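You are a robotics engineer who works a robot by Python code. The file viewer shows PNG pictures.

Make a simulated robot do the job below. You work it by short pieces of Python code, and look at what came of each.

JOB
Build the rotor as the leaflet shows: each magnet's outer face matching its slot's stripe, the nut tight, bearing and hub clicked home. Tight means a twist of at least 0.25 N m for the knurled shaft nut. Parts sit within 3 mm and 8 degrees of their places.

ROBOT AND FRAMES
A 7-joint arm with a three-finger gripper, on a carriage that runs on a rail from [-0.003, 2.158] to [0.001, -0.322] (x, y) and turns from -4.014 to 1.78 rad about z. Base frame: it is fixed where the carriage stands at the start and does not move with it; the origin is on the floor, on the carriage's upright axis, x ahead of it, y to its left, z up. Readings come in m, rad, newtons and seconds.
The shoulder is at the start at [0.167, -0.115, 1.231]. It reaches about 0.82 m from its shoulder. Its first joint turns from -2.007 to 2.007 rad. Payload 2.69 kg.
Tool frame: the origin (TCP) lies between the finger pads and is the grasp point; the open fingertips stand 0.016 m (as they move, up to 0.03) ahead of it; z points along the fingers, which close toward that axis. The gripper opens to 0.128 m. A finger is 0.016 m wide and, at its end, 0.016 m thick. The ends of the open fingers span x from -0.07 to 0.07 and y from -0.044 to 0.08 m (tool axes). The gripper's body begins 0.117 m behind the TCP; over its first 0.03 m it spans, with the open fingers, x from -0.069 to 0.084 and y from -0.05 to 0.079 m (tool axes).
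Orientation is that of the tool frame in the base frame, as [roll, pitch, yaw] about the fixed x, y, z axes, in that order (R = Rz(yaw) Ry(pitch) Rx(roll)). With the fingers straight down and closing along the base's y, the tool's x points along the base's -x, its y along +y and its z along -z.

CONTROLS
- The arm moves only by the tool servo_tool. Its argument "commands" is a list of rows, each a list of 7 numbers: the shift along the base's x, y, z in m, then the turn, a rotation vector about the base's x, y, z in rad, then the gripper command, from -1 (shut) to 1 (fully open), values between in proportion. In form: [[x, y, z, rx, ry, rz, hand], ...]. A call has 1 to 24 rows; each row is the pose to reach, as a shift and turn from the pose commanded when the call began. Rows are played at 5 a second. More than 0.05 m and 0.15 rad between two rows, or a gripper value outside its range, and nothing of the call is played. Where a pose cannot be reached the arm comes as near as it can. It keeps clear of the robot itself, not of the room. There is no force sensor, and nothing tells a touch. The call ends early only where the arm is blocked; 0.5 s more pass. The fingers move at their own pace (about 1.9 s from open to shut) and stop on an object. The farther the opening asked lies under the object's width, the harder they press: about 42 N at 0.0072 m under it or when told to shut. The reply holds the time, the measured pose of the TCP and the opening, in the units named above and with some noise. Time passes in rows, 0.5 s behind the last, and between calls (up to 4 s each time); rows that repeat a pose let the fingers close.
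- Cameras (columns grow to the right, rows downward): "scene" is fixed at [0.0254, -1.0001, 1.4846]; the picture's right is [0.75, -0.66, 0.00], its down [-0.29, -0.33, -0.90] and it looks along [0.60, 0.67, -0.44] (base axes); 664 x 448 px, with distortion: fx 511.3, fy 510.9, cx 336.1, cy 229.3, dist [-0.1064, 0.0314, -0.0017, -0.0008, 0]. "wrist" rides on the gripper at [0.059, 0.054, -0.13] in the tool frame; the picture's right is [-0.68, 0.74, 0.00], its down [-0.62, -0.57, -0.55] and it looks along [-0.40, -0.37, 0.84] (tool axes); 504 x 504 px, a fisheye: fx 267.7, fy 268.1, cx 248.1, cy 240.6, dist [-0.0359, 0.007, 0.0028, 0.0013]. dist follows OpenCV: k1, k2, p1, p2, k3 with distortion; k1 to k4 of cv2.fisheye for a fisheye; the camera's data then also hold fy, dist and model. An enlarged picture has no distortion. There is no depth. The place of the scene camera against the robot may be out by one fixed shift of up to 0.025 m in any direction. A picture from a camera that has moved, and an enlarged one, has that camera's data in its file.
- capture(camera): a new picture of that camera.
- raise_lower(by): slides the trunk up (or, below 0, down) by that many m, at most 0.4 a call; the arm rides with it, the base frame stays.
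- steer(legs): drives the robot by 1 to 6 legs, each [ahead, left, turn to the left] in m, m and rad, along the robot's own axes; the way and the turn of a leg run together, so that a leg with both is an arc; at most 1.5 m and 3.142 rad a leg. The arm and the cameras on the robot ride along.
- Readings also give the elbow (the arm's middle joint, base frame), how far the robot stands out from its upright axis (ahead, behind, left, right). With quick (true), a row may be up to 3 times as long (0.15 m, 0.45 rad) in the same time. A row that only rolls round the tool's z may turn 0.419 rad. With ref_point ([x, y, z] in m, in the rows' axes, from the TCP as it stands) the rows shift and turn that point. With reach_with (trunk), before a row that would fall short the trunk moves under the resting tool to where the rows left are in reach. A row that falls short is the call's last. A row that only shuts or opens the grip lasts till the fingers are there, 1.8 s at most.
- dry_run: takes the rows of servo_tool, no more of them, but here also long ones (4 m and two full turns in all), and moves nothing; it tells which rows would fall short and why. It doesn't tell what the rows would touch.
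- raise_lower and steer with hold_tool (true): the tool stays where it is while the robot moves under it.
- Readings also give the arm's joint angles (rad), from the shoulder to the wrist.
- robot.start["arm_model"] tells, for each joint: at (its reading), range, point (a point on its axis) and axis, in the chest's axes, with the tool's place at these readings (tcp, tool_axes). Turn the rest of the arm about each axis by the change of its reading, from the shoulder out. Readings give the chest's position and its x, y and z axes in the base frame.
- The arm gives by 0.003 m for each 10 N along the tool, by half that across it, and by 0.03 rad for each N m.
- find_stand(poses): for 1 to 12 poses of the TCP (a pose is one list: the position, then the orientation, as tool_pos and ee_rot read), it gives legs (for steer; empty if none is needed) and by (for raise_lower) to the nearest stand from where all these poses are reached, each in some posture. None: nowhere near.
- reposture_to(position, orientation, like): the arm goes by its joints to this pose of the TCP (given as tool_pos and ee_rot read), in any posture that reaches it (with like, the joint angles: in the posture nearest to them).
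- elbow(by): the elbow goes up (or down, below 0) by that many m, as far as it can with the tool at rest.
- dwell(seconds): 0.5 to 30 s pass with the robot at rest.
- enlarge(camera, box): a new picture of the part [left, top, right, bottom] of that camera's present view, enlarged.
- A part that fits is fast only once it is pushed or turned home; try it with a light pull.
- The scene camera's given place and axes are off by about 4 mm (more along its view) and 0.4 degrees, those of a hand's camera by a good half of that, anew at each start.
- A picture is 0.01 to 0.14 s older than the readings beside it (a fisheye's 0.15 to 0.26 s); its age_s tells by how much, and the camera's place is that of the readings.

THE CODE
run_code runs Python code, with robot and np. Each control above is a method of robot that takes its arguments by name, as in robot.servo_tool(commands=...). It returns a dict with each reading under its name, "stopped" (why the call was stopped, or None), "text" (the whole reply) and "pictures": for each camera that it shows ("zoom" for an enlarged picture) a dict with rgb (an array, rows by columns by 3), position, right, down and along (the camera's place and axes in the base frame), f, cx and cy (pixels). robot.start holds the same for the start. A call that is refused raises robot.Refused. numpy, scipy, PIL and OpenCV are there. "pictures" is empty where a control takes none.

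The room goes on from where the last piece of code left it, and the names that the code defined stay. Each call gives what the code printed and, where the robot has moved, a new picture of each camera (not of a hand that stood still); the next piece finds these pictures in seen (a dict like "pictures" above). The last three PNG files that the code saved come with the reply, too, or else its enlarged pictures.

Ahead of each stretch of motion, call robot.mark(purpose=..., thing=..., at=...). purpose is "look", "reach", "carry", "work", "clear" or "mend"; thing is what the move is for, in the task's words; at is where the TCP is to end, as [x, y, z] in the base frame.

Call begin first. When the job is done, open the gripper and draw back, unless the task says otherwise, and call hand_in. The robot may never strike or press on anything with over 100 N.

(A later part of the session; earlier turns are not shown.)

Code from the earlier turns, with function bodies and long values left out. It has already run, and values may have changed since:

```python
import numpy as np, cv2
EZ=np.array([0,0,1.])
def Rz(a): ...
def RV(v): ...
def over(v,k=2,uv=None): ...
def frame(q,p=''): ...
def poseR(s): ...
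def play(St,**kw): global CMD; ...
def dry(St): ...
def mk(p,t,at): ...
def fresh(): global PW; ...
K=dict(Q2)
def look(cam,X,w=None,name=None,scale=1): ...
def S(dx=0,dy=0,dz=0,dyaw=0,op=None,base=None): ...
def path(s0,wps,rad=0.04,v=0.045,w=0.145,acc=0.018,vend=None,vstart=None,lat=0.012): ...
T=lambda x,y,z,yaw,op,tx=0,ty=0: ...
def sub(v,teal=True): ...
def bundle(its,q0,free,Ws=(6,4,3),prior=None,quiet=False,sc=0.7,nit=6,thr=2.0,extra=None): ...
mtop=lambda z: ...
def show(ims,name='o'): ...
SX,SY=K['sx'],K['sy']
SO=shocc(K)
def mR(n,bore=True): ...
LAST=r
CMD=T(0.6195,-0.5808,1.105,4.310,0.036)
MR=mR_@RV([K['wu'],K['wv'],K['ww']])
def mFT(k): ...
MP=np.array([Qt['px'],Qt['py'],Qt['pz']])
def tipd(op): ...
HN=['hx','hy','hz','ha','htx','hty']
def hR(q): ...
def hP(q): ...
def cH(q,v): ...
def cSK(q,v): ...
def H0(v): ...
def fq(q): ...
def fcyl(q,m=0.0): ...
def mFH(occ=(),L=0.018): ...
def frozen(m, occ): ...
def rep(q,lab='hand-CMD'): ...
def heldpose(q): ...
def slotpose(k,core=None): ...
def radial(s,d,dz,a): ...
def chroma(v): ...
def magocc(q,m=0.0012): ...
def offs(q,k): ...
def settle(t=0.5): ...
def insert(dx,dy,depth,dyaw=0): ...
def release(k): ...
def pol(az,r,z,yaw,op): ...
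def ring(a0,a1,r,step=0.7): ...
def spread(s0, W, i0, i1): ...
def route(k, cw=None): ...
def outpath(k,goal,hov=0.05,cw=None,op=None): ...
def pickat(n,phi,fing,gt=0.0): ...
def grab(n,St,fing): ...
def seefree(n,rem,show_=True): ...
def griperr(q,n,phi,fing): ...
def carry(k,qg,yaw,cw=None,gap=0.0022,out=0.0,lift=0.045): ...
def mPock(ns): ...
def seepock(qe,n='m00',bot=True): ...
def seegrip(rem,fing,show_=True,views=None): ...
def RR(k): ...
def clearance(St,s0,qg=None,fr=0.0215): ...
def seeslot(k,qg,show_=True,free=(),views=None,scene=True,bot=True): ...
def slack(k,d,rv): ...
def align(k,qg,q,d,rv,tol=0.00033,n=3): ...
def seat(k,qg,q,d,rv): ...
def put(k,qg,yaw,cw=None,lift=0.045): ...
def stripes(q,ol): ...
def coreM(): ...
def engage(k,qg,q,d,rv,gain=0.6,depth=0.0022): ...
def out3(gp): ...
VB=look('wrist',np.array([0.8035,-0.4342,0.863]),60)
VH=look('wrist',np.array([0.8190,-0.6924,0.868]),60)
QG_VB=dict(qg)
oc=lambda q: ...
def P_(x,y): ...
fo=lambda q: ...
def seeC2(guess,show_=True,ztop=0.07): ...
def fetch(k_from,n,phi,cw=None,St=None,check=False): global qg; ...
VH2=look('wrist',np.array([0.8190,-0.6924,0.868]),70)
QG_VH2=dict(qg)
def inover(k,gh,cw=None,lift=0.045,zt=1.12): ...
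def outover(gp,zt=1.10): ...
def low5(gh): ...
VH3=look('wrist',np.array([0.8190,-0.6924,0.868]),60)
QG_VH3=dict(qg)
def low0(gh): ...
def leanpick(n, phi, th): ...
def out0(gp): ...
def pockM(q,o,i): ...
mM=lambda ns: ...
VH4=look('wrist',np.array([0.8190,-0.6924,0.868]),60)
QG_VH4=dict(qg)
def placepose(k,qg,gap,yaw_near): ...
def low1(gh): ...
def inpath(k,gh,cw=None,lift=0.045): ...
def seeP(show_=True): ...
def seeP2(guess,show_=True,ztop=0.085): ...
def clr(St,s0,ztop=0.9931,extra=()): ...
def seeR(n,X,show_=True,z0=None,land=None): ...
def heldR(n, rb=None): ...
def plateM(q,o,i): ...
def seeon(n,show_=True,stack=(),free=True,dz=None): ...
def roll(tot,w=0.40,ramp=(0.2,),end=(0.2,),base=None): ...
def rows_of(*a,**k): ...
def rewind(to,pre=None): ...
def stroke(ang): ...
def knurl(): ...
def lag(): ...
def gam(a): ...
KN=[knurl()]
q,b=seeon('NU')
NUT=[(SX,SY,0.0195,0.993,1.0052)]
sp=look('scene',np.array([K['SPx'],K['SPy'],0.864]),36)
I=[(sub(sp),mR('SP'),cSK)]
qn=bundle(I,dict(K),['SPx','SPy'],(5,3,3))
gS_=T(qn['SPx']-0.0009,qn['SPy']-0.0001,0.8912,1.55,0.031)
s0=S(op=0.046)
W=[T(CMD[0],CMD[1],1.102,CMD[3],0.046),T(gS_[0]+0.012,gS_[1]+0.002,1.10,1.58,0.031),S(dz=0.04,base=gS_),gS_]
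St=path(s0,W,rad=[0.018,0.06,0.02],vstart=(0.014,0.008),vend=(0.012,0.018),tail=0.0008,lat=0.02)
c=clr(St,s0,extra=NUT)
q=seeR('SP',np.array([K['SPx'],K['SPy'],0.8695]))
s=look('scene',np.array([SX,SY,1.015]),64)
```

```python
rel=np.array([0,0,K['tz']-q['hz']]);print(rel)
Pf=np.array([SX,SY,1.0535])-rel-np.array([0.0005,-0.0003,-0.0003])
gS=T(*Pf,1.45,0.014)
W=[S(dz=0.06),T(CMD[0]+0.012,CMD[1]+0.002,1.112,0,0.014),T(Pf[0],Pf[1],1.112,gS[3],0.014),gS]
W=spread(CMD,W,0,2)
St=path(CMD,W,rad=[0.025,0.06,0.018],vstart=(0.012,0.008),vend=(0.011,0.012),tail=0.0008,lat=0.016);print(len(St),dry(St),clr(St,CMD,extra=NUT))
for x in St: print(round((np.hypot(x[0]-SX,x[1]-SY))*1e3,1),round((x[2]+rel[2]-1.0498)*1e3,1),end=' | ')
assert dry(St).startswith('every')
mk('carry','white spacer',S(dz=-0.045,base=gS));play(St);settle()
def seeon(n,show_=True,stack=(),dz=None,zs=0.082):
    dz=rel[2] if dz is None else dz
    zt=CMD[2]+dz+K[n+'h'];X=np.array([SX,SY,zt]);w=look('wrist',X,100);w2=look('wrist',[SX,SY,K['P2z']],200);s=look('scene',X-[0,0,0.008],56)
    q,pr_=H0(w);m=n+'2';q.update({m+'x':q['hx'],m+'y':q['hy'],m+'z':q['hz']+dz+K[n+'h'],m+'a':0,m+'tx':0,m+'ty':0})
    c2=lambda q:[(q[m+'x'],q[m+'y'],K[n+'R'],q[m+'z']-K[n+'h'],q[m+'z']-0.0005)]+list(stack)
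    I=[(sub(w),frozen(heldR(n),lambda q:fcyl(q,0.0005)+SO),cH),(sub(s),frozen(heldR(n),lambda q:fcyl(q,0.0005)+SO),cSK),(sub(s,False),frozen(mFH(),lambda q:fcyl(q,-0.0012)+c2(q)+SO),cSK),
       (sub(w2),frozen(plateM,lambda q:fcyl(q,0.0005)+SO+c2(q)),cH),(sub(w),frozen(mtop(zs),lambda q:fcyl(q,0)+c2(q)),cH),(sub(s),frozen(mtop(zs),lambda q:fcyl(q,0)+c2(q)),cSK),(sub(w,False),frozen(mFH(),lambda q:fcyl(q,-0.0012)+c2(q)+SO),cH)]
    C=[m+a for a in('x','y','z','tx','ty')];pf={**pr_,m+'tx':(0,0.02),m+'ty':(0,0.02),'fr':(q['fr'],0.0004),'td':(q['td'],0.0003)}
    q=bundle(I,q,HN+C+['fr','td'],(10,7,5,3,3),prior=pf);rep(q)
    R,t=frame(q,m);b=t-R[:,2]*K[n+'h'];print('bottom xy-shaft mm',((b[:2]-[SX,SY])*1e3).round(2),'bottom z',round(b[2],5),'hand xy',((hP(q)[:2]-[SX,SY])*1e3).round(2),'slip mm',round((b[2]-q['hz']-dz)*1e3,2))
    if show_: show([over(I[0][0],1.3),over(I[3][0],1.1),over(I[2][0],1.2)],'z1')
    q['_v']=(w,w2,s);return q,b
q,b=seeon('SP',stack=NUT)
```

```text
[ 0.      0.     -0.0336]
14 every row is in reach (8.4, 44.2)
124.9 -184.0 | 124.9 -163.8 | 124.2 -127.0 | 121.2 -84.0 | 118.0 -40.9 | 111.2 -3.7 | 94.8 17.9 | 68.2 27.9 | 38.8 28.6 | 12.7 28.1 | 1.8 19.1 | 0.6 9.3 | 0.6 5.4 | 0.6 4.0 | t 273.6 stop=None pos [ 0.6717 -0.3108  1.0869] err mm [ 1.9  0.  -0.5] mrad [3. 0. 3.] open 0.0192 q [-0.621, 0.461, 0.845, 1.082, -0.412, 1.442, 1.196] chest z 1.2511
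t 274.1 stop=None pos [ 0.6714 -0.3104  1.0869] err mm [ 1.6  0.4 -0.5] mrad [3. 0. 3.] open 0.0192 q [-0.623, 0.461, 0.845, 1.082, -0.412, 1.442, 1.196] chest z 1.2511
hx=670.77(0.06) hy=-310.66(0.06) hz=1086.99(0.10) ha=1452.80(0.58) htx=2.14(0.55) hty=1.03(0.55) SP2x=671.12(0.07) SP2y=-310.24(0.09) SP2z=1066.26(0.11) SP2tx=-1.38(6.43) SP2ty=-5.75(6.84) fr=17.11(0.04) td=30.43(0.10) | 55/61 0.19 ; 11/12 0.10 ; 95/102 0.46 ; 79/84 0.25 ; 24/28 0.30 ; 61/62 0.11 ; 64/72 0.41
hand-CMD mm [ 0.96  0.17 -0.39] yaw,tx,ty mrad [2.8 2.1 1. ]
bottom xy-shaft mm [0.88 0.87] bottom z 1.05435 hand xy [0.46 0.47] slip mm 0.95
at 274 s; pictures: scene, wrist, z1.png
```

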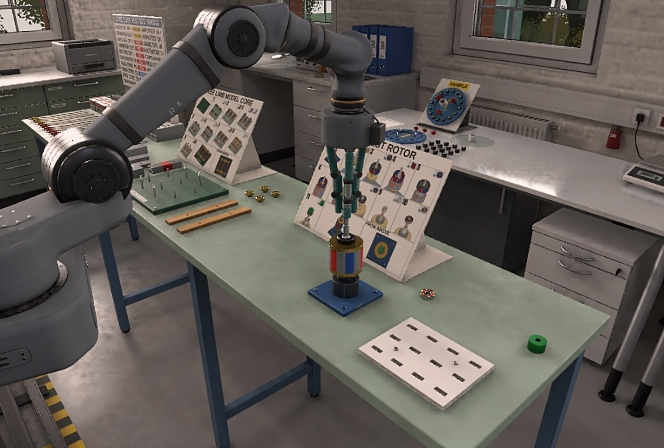

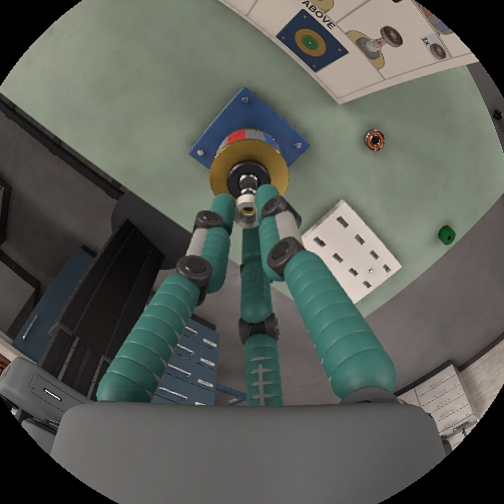

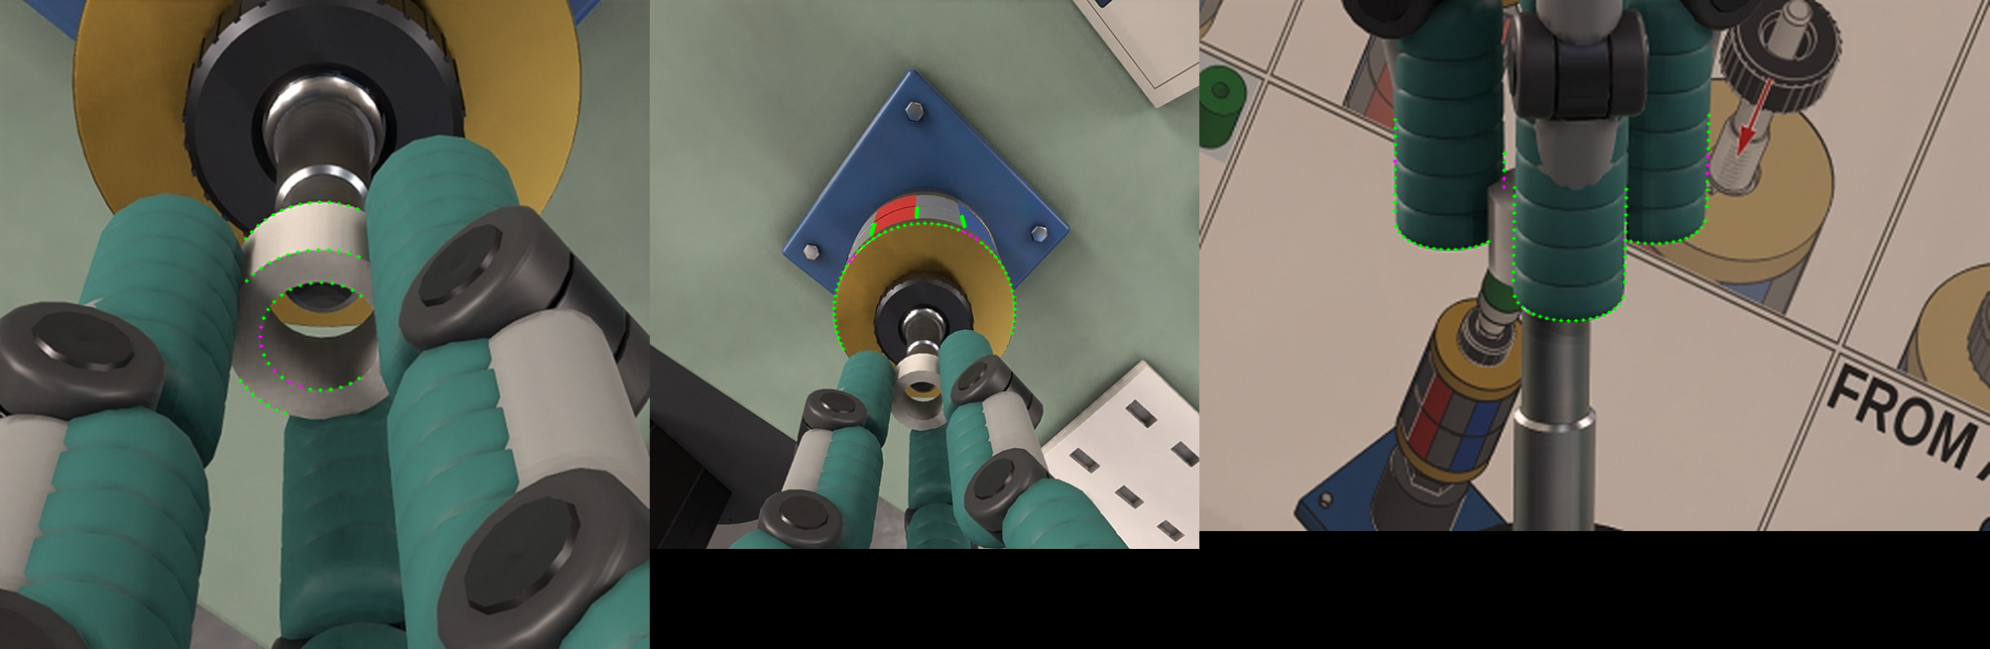

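```python
D=q['hz']+rel[2]-1.026
play([S(-0.00045,-0.00045,-D*f) for f in(0.08,0.24,0.46,0.66,0.8,0.92,1,1)]);fresh();q,b=seeon('SP',stack=NUT)
```

```text
t 275.8 stop=None pos [ 0.67   -0.311   1.0586] err mm [ 0.6  0.3 -1.4] mrad [3. 0. 1.] open 0.0192 q [-0.648, 0.497, 0.883, 1.127, -0.374, 1.339, 1.222] chest z 1.2522
hx=669.69(0.05) hy=-312.21(0.04) hz=1060.07(0.09) ha=1452.44(0.59) htx=2.08(0.56) hty=1.04(0.57) SP2x=670.11(0.06) SP2y=-311.77(0.07) SP2z=1039.55(0.11) SP2tx=-0.96(6.57) SP2ty=-4.49(7.07) fr=17.15(0.04) td=30.36(0.10) | 40/45 0.21 ; 10/11 0.18 ; 81/101 0.59 ; 79/81 0.45 ; 61/69 0.39 ; 10/10 0.49 ; 56/69 0.61
hand-CMD mm [ 0.34 -0.93  0.08] yaw,tx,ty mrad [2.4 2.1 1. ]
bottom xy-shaft mm [-0.14 -0.65] bottom z 1.02765 hand xy [-0.61 -1.08] slip mm 1.17
at 276 s; pictures: scene, wrist, z1.png
```

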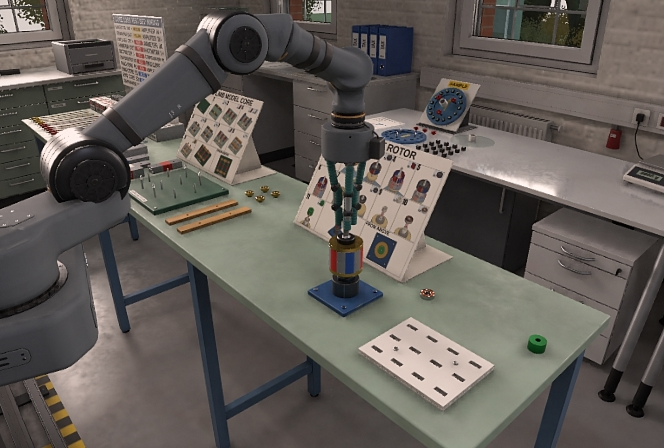

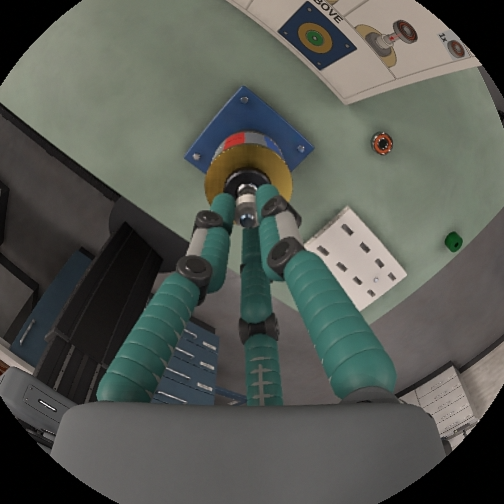

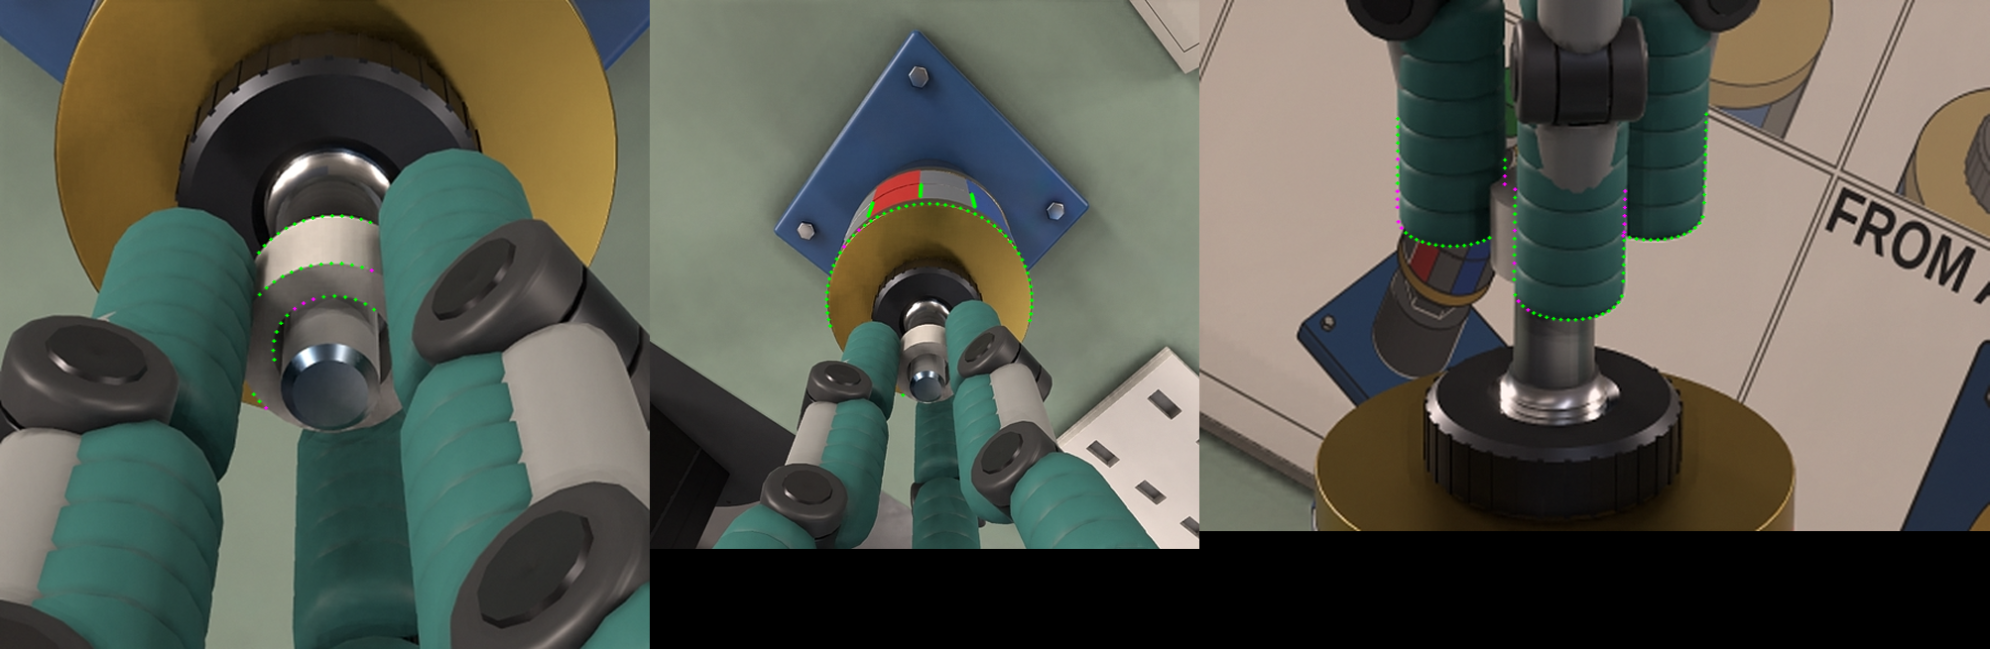

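```python
D=q['hz']+rel[2]+0.0005-1.0055
play([S(0.0003,0.0006,-D*f) for f in(0.2,0.5,0.75,0.92,1,1)]);fresh();q,b=seeon('SP',stack=NUT)
```

```text
t 277.1 stop=None pos [ 0.6707 -0.3112  1.0419] err mm [ 1.  -0.5  3.4] mrad [ 3. -2.  3.] open 0.0192 q [-0.714, 0.579, 0.935, 1.11, -0.358, 1.292, 1.222] chest z 1.2561
hx=670.06(0.05) hy=-311.18(0.04) hz=1042.00(0.09) ha=1453.60(0.58) htx=2.11(0.55) hty=-1.77(0.56) SP2x=670.51(0.07) SP2y=-310.79(0.08) SP2z=1021.31(0.11) SP2tx=1.41(6.79) SP2ty=-4.40(7.32) fr=17.11(0.04) td=30.40(0.10) | 30/30 0.20 ; 11/13 0.17 ; 89/100 0.42 ; 77/77 0.42 ; 54/63 0.23 ; 0/0 -1.00 ; 53/58 0.76
hand-CMD mm [ 0.41 -0.49  3.49] yaw,tx,ty mrad [ 3.6  2.1 -1.8]
bottom xy-shaft mm [0.26 0.36] bottom z 1.00941 hand xy [-0.24 -0.04] slip mm 1.0
at 277 s; pictures: scene, wrist, z1.png
```

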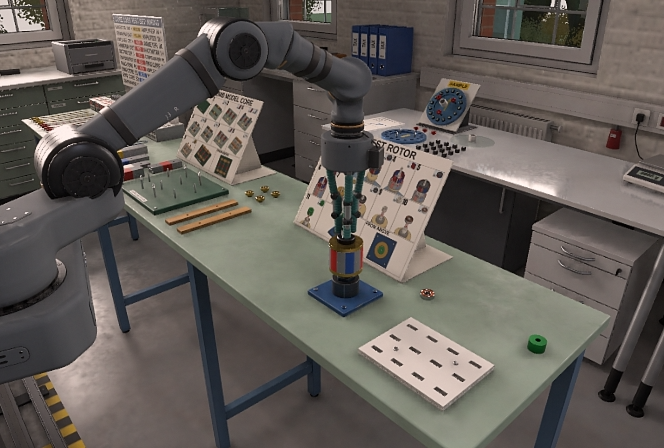

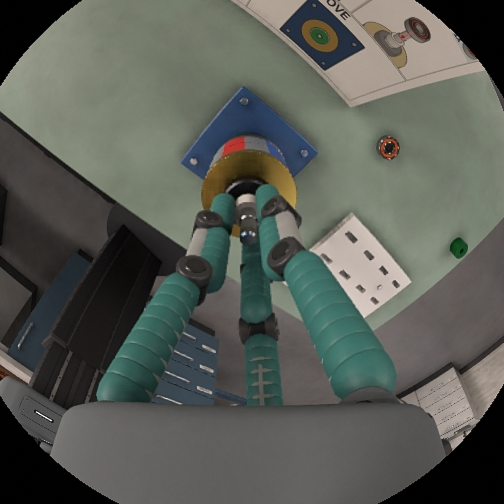

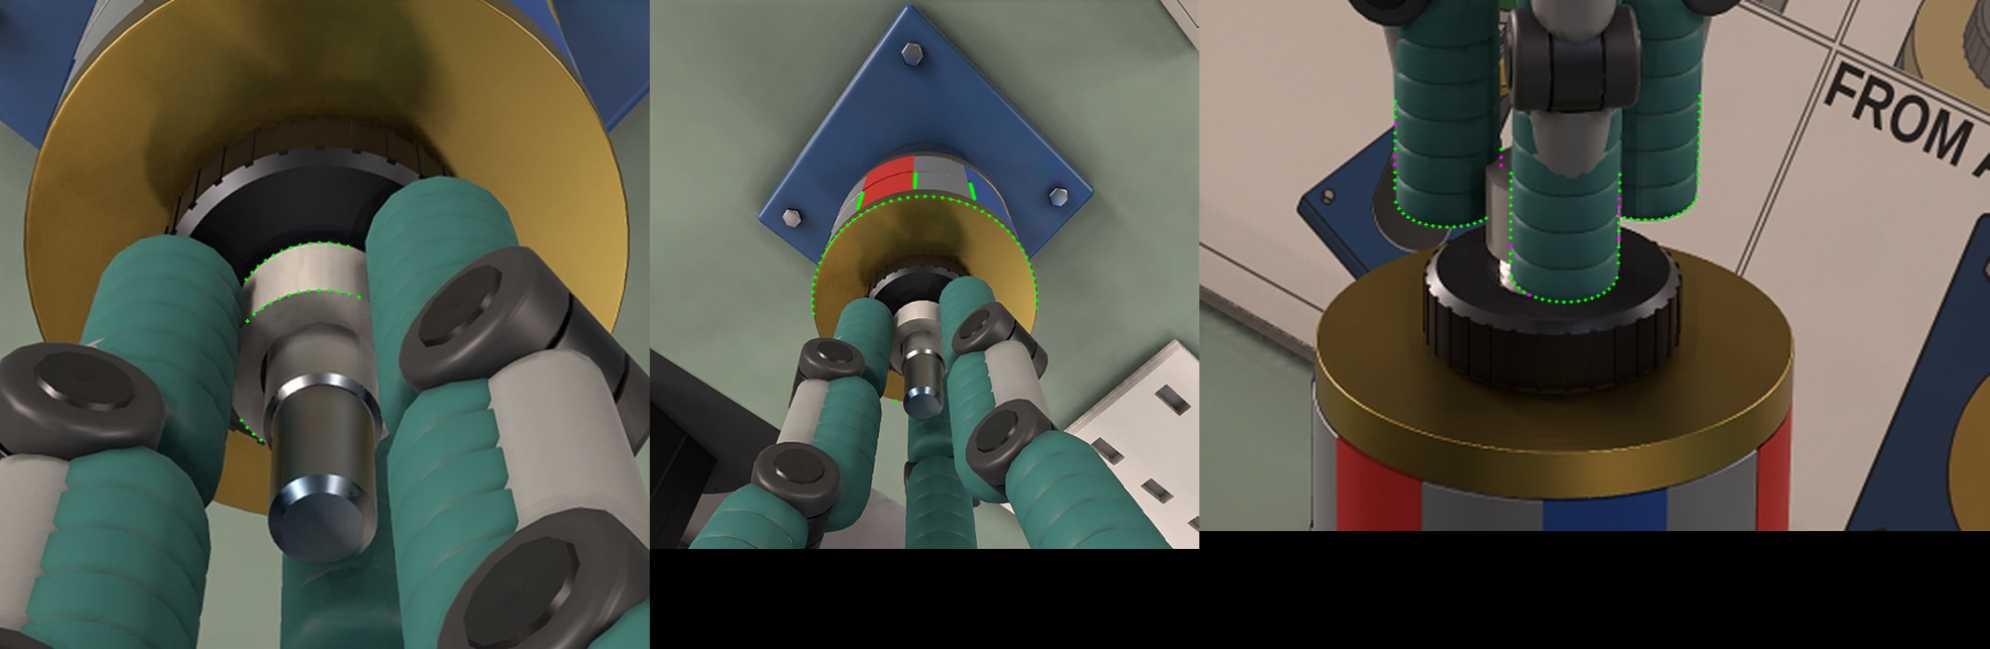

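```python
def fixcam(qh):
    R=hR(qh);o=hP(qh)+R@MP;Rc=R@MR
    return lambda q,v:(o,Rc,K['wf'])
XBE=np.array([K['BEx'],K['BEy'],0.863]);XHU=np.array([K['HUx'],K['HUy'],0.868])
sb=look('scene',XBE,36);sh=look('scene',XHU,36)
K['BEc']=0.0006
I=[(sub(sb),mR('BE'),cSK),(sub(VB),mR('BE'),fixcam(QG_VB))]
qb=bundle(I,dict(K),['BEx','BEy','BER','BEh','BErb'],(6,4,3));show([over(I[0][0],1.3),over(I[1][0],1.3)],'z1')
J=[(sub(sh),mR('HU'),cSK),(sub(VH),mR('HU'),fixcam(QG_VB)),(sub(VH2),mR('HU'),fixcam(QG_VH2)),(sub(VH3),mR('HU'),fixcam(QG_VH3)),(sub(VH4),mR('HU'),fixcam(QG_VH4))]
qh_=bundle(J,dict(K),['HUx','HUy','HUR','HUh','HUrb'],(10,6,4,3));show([over(J[0][0],1.2),over(J[3][0],1.1),over(J[4][0],1.1)],'z2')
```

```text
BEx=803.49(0.03) BEy=-434.49(0.02) BER=15.90(0.02) BEh=10.14(0.05) BErb=6.25(0.04) | 93/162 1.01 ; 135/152 0.45
HUx=818.94(0.04) HUy=-692.29(0.02) HUR=16.90(0.02) HUh=19.98(0.04) HUrb=5.19(0.03) | 133/136 0.34 ; 55/134 1.59 ; 131/134 0.26 ; 94/134 1.07 ; 132/134 0.61
at 277 s; pictures: z1.png, z2.png
```

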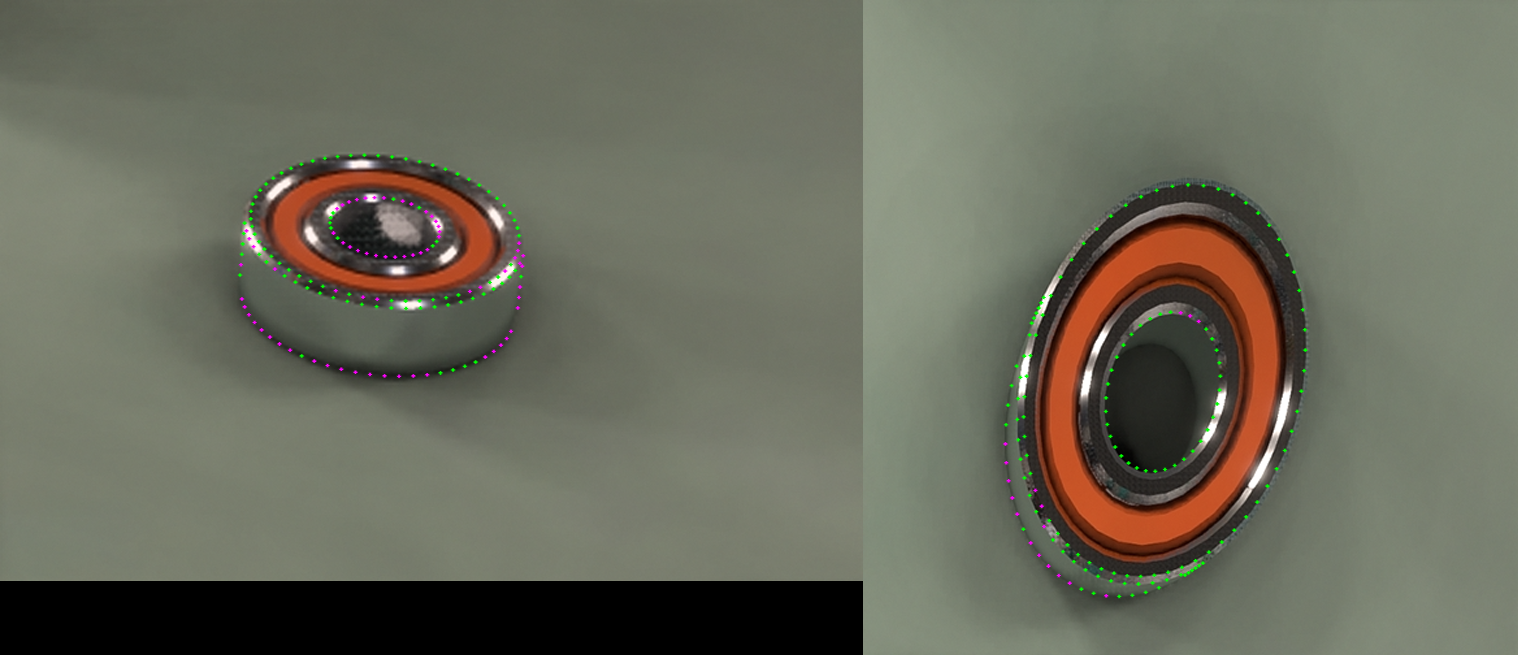

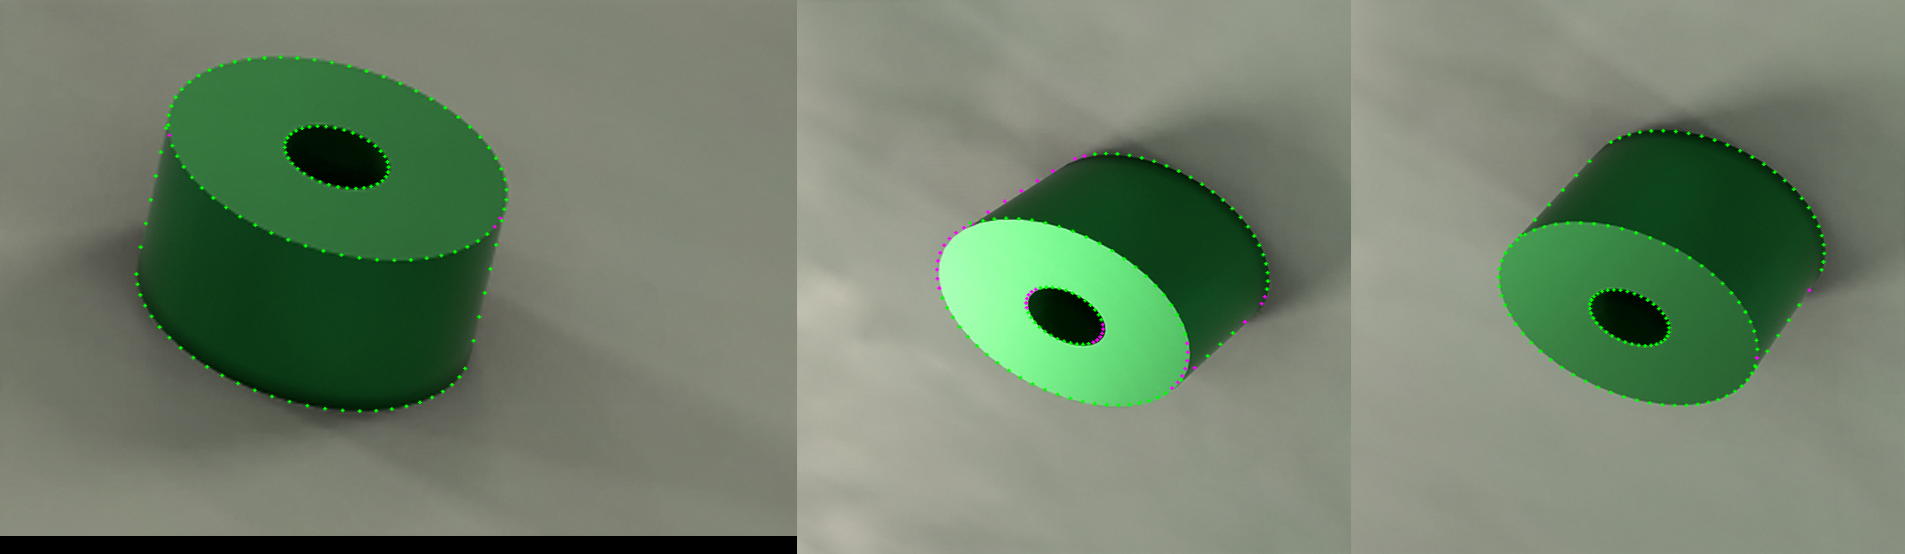

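```python
K.update({k:qb[k] for k in('BEx','BEy','BER','BErb')});K['BEh']=0.010
K.update({k:qh_[k] for k in('HUx','HUy','HUR','HUh','HUrb')})
def pinchpose(X,R,az,th,zc,s,op):
    # X: centre of the part's underside
    g=T(0,0,0,az+np.pi/2-K['dfa'],op,th*np.sin(az),-th*np.cos(az));Rt=poseR(g)
    r=(2*R+0.0154)/np.sqrt(3);a=RV([g[4],g[5],0])@[np.cos(az),np.sin(az),0]
    g[:3]=np.array(X)+[0,0,zc]-Rt[:,2]*(0.0317-s)+a*r/2;return g
def lowest(g,op=None):
    op=g[6] if op is None else op;Rt=poseR(g);out=[]
    for k in range(3):
        al=g[3]-np.pi/2+k*2*np.pi/3;u=RV([g[4],g[5],0])@[np.cos(al),np.sin(al),0];c=g[:3]+Rt[:,2]*(tipd(op)-0.002)+u*(op/2+0.008)
        out.append(c[2]-0.006*np.hypot(*Rt[:2,2])-0.002)
    return np.array(out)
Q1=np.array(LAST['chest position'][:2])+0.06*np.array([np.cos(-0.237),np.sin(-0.237)])
azB=np.arctan2(K['BEy']-Q1[1],K['BEx']-Q1[0]);azH=np.arctan2(K['HUy']-Q1[1],K['HUx']-Q1[0]);print(azB,azH)
up=S(dz=0.06)
for th in(16,18,20,22,24):
    g=pinchpose([K['BEx'],K['BEy'],K['tz']],K['BER'],azB,np.radians(th),0.0075,0.0035,0.048)
    print(th,g.round(4),((lowest(g)-K['tz'])*1e3).round(1),dry(np.array([up,S(dz=0.05,base=g),g]))[:150])
for th in(38,41,44,47,50):
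    g=pinchpose([K['HUx'],K['HUy'],K['tz']],K['HUR'],azH,np.radians(th),0.013,0.0055,0.05)
    print(th,g.round(4),((lowest(g)-K['tz'])*1e3).round(1),dry(np.array([up,S(dz=0.05,base=g),g]))[:250])
```

```text
-0.13477870043961598 -0.44067642617289354
16 [ 0.8088 -0.4352  0.896   1.4381 -0.0375 -0.2767  0.048 ] [14.9  1.6  1.7] would fall short: row 3 (row 3: the arm can't take that pose from this posture; short by 0.024 m and 0.0 rad; the last pose is in reach with the trunk
18 [ 0.8077 -0.4351  0.8961  1.4381 -0.0422 -0.3113  0.048 ] [16.2  1.4  1.4] every row is in reach
20 [ 0.8066 -0.4349  0.8963  1.4381 -0.0469 -0.3459  0.048 ] [17.6  1.1  1.2] every row is in reach
22 [ 0.8055 -0.4348  0.8963  1.4381 -0.0516 -0.3805  0.048 ] [18.9  0.9  0.9] every row is in reach
24 [ 0.8045 -0.4346  0.8964  1.4381 -0.0563 -0.4151  0.048 ] [20.2  0.6  0.7] every row is in reach
38 [ 0.8145 -0.6902  0.9     1.1322 -0.2829 -0.5999  0.05  ] [33.6  3.   3.1] every row is in reach
41 [ 0.8131 -0.6895  0.8997  1.1322 -0.3052 -0.6472  0.05  ] [35.3  2.8  2.9] every row is in reach
44 [ 0.8117 -0.6889  0.8993  1.1322 -0.3276 -0.6946  0.05  ] [37.1  2.6  2.7] every row is in reach
47 [ 0.8104 -0.6882  0.8989  1.1322 -0.3499 -0.7419  0.05  ] [38.7  2.5  2.5] every row is in reach
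50 [ 0.809  -0.6876  0.8983  1.1322 -0.3722 -0.7893  0.05  ] [40.3  2.3  2.4] every row is in reach
at 277 s; pictures: scene, wrist
```

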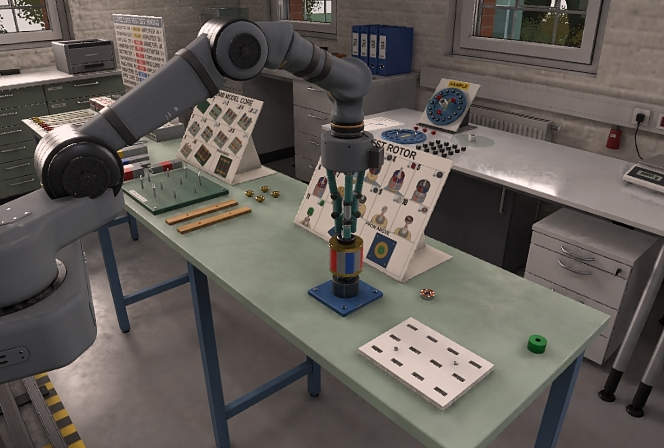

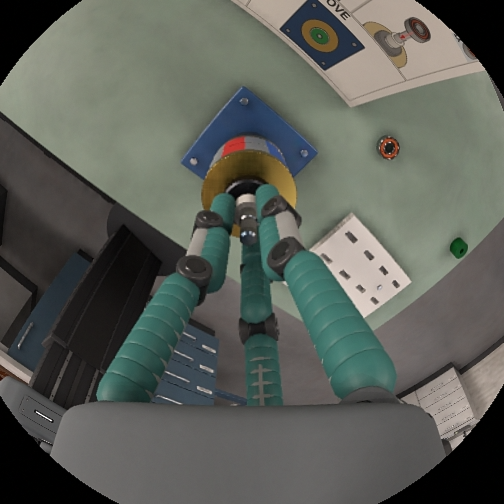

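```python
r=robot.capture(camera='scene');sF=look('scene',np.array([0.82,-0.30,0.93]),200)
show(cv2.resize(sF.rgb,None,fx=2,fy=2),'z1')
gB=pinchpose([K['BEx'],K['BEy'],K['tz']],K['BER'],azB,np.radians(20),0.0077,0.0035,0.048);gB[:3]-=[0.0004,-0.0002,-0.0002]
s0=S(dz=0.0033);s1=S(op=0.032,base=s0)
def lean(g,f): return g[4]*f,g[5]*f
W=[T(CMD[0],CMD[1],1.102,CMD[3],0.034),T(0.735,-0.385,1.088,gB[3],0.048,*lean(gB,0.75)),S(dz=0.045,base=gB),gB]
St=path(s1,W,rad=[0.016,0.05,0.022],vstart=(0.014,0.008),vend=(0.011,0.02),tail=0.0008,lat=0.02)
STK=NUT+[(SX,SY,0.0102,1.009,1.0213)]
print(np.round(St,3),dry(np.vstack([s0,St])),[clr(St[i:i+2],St[i],extra=STK) for i in range(8)])
def bodypts(s):
    R=poseR(s);return np.array([s[:3]+R@[x,y,z] for x in(-0.069,0.084) for y in(-0.05,0.079) for z in(-0.117,-0.16)])
for s_ in St[::2]:
    B=bodypts(s_);dl=(0.80+(B[:,2]-0.8576)*0.15/0.262)-B[:,0];m=B[:,1]>-0.39;print(round(dl[m].min(),3) if m.any() else None,end=' ')
```

```text
[[ 0.67  -0.311  1.051  1.45   0.     0.     0.032]
 [ 0.67  -0.311  1.073  1.45   0.     0.     0.033]
 [ 0.671 -0.312  1.095  1.45  -0.001 -0.005  0.034]
 [ 0.68  -0.322  1.1    1.448 -0.005 -0.04   0.036]
 [ 0.699 -0.344  1.096  1.445 -0.016 -0.117  0.04 ]
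 [ 0.726 -0.373  1.084  1.44  -0.029 -0.215  0.045]
 [ 0.749 -0.394  1.058  1.438 -0.037 -0.274  0.048]
 [ 0.767 -0.408  1.021  1.438 -0.041 -0.299  0.048]
 [ 0.785 -0.42   0.985  1.438 -0.043 -0.32   0.048]
 [ 0.802 -0.431  0.949  1.438 -0.046 -0.34   0.048]
 [ 0.806 -0.435  0.923  1.438 -0.047 -0.346  0.048]
 [ 0.806 -0.435  0.911  1.438 -0.047 -0.346  0.048]
 [ 0.806 -0.435  0.902  1.438 -0.047 -0.346  0.048]
 [ 0.806 -0.435  0.898  1.438 -0.047 -0.346  0.048]
 [ 0.806 -0.435  0.897  1.438 -0.047 -0.346  0.048]] every row is in reach [(5.0, 27.1), (10.1, 49.7), (14.0, 71.1), (13.2, 70.4), (12.7, 57.4), (31.3, 38.8), (47.6, 39.6), (59.8, 48.0)]
0.219 0.244 0.234 0.187 0.117 0.065 0.052 0.049
at 277 s; pictures: scene, wrist, z1.png
```

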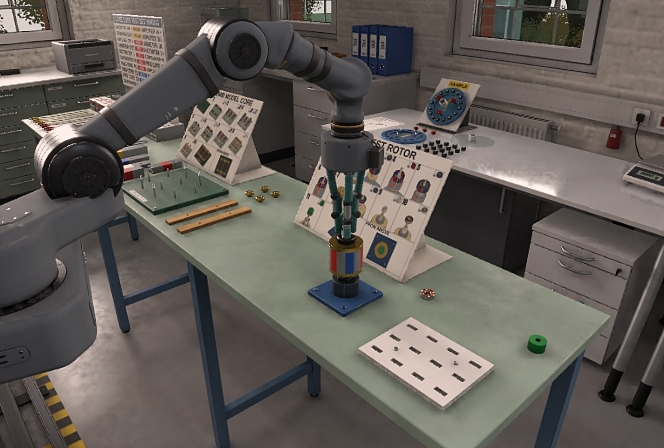

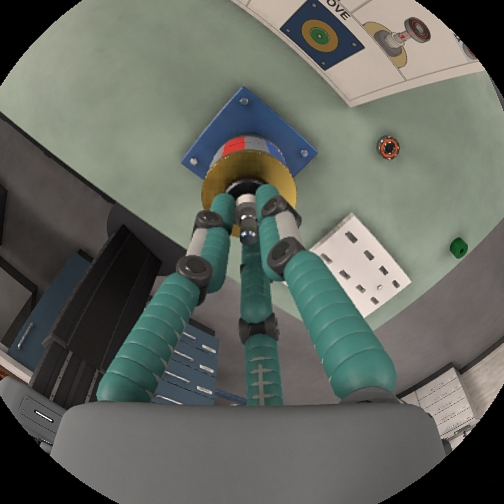

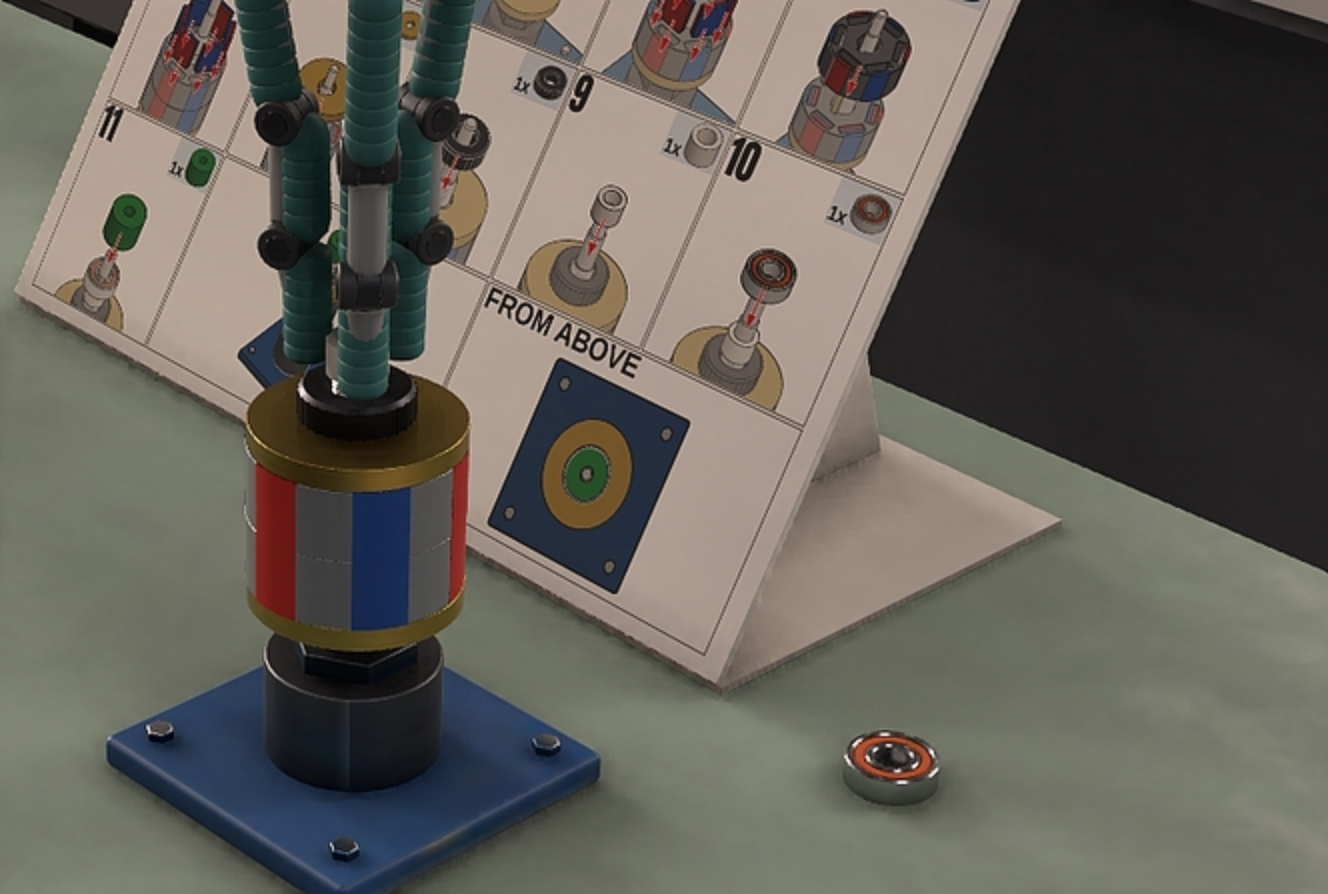

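```python
St[-4:,2]+=0.0005
mk('clear','white spacer',s1);play([s0,s1])
mk('reach','bearing',St[-1]);play(St);settle()
def contact(q,R,s=0.0035):
    r=(2*R+0.0154)/np.sqrt(3);Rt=hR(q);al=q['ha']-np.pi/2+q['dfa'];a=RV([q['htx'],q['hty'],0])@[np.cos(al),np.sin(al),0]
    return hP(q)+Rt[:,2]*(0.0317-s)-a*r/2
def fcylT(q,m=0.0):
    # like fcyl, in short pieces, for a leaning hand
    f=fq(q);R,t=frame(f,'f');L=[]
    for a in(0,2.0944,4.1888):
        u=np.array([np.cos(a),np.sin(a),0]);n=np.array([-u[1],u[0],0])
        for z in np.arange(0.003,0.09,0.004):
            c=t+R@(u*(q['fr']+(0.002 if z>0.024 else 0))+EZ*z);L.append((c[0],c[1],(0.0082 if z<0.024 else 0.0105)+m,c[2]-0.003,c[2]+0.003))
        for z in(0.0375,0.0765):
            for dn in(-0.005,0.005):
                c=t+R@(u*(q['fr']+0.0075)+n*dn+EZ*z);L.append((c[0],c[1],0.009+m,c[2]-0.0085,c[2]+0.0085))
        for k in range(8):
            c=t+R@(u*(q['fr']+0.004+(0.031-q['fr'])*(k+0.5)/8)+EZ*(0.08+0.008*k+0.004));L.append((c[0],c[1],0.012+m,c[2]-0.006,c[2]+0.006))
    return L
def seeL(n,s_=0.0035,show_=True):
    X=np.array([K[n+'x'],K[n+'y'],K['tz']+K[n+'h']]);w=look('wrist',X,110);s=look('scene',X+[0,0,0.006],56)
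    q,pr_=H0(w);cy=lambda q:[(q[n+'x'],q[n+'y'],K[n+'R']-0.0005,0.85,K['tz']+K[n+'h'])]
    fo=lambda q:fcylT(q,-0.0016)+cy(q)
    I=[(sub(w),frozen(mR(n),lambda q:fcylT(q,0.0003)),cH),(sub(s),frozen(mR(n),lambda q:fcylT(q,0.0003)),cSK),(sub(s,False),frozen(mFH(),fo),cSK),(sub(w,False),frozen(mFH(),fo),cH)]
    q=bundle(I,q,HN+[n+'x',n+'y','fr','td'],(10,7,5,3,3),prior={**pr_,'fr':(q['fr'],0.0004),'td':(q['td'],0.0002),n+'x':(K[n+'x'],0.001),n+'y':(K[n+'y'],0.001)});e=rep(q)
    g=T(*[q[k] for k in HN[:4]],2*(q['fr']-0.008),q['htx'],q['hty']);c=contact(q,K[n+'R'],s_)-[q[n+'x'],q[n+'y'],K['tz']];az=q['ha']-np.pi/2
    print('tips above table',((lowest(g)-K['tz'])*1e3).round(2),'pinch line - part: out,left,up',(Rz(-az)@c*1e3).round(2))
    if show_: show([over(I[0][0],1.3),over(I[2][0],1.5)],'z1')
    return q,c
q,c=seeL('BE')
```

```text
t 277.9 stop=None pos [ 0.6708 -0.3091  1.0426] err mm [1.1 1.6 0.8] mrad [ 3.  1. -5.] open 0.032 q [-0.716, 0.579, 0.935, 1.11, -0.358, 1.293, 1.23] chest z 1.2544
t 281.1 stop=None pos [ 0.8066 -0.4352  0.8972] err mm [ 0.4 -0.5  0. ] mrad [-3.  4. -2.] open 0.0475 q [-0.37, 0.347, 1.491, 0.583, -0.182, 0.841, 1.243] chest z 1.2545
t 281.6 stop=None pos [ 0.8067 -0.435   0.8973] err mm [ 0.5 -0.3  0.1] mrad [-2.  4. -2.] open 0.0475 q [-0.372, 0.347, 1.491, 0.583, -0.182, 0.841, 1.243] chest z 1.2545
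hx=805.18(0.07) hy=-435.49(0.06) hz=897.60(0.09) ha=1437.58(0.55) htx=-49.29(0.59) hty=-342.99(0.59) BEx=803.56(0.07) BEy=-434.16(0.07) fr=31.82(0.03) td=31.77(0.07) | 126/135 0.34 ; 52/88 0.53 ; 123/125 0.31 ; 102/103 0.42
hand-CMD mm [-1.04 -0.78  0.44] yaw,tx,ty mrad [-0.5 -2.4  2.9]
tips above table [18.74  2.44  2.62] pinch line - part: out,left,up [-1.46 -1.18  8.85]
at 282 s; pictures: scene, wrist, z1.png
```

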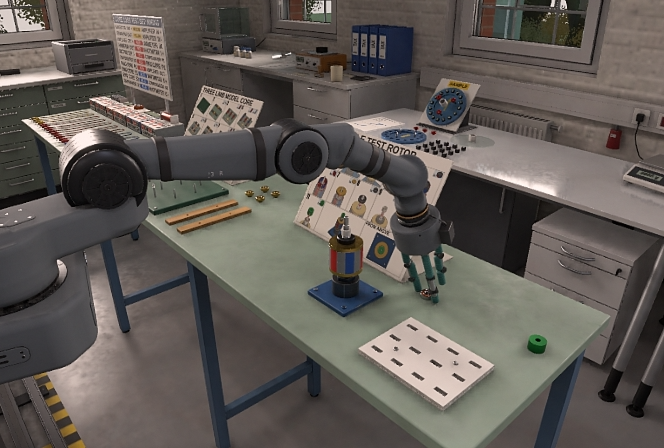

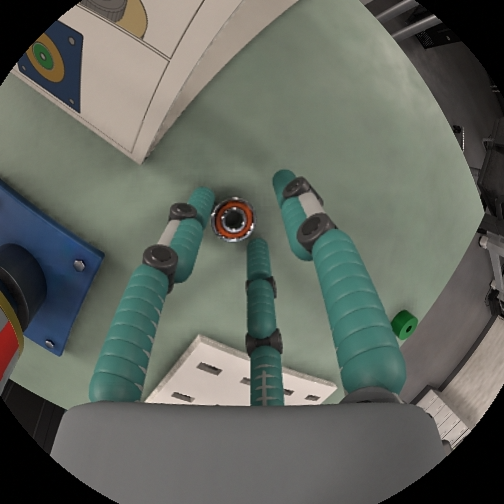

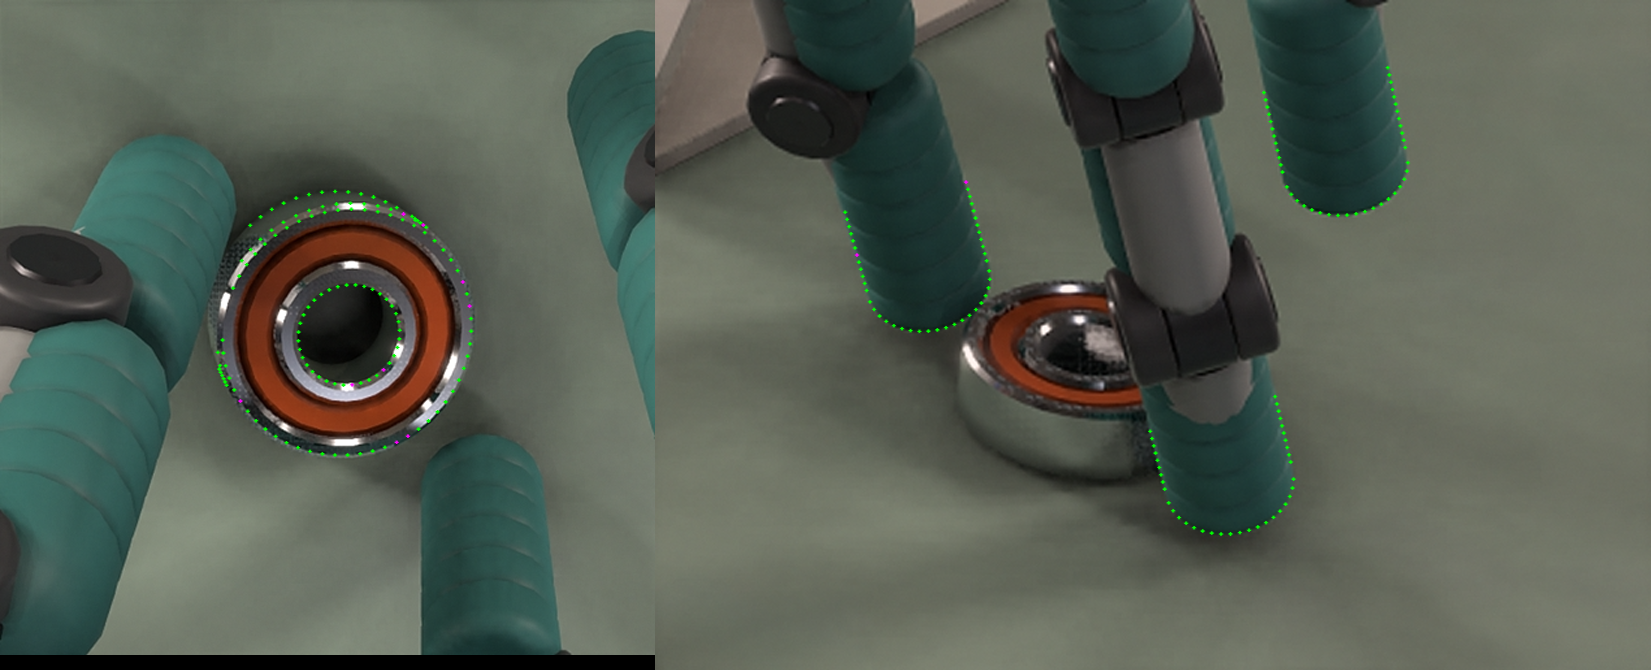

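```python
K['BEx'],K['BEy']=q['BEx'],q['BEy']
dv=Rz(azB)@[0.0013,0.0010,-0.0014]
play([S(*dv),S(*dv),S(*dv,op=0.033)]);fresh();q,c=seeL('BE');print(LAST['opening'],q['fr'])
```

```text
t 283.2 stop=None pos [ 0.8071 -0.4337  0.896 ] err mm [-0.5  0.2  0.2] mrad [-3.  4. -2.] open 0.0364 q [-0.361, 0.333, 1.499, 0.569, -0.187, 0.846, 1.248] chest z 1.2545
hx=806.24(0.08) hy=-434.20(0.07) hz=896.10(0.10) ha=1437.83(0.57) htx=-49.58(0.59) hty=-342.49(0.59) BEx=803.92(0.08) BEy=-433.94(0.08) fr=26.39(0.03) td=31.61(0.08) | 93/98 0.46 ; 48/77 0.56 ; 108/110 0.39 ; 95/100 0.42
hand-CMD mm [-1.4  -0.3   0.34] yaw,tx,ty mrad [-0.2 -2.7  3.4]
tips above table [15.54  2.03  2.19] pinch line - part: out,left,up [-0.93 -0.04  7.35]
0.0364 0.02639451858589152
at 283 s; pictures: scene, wrist, z1.png
```

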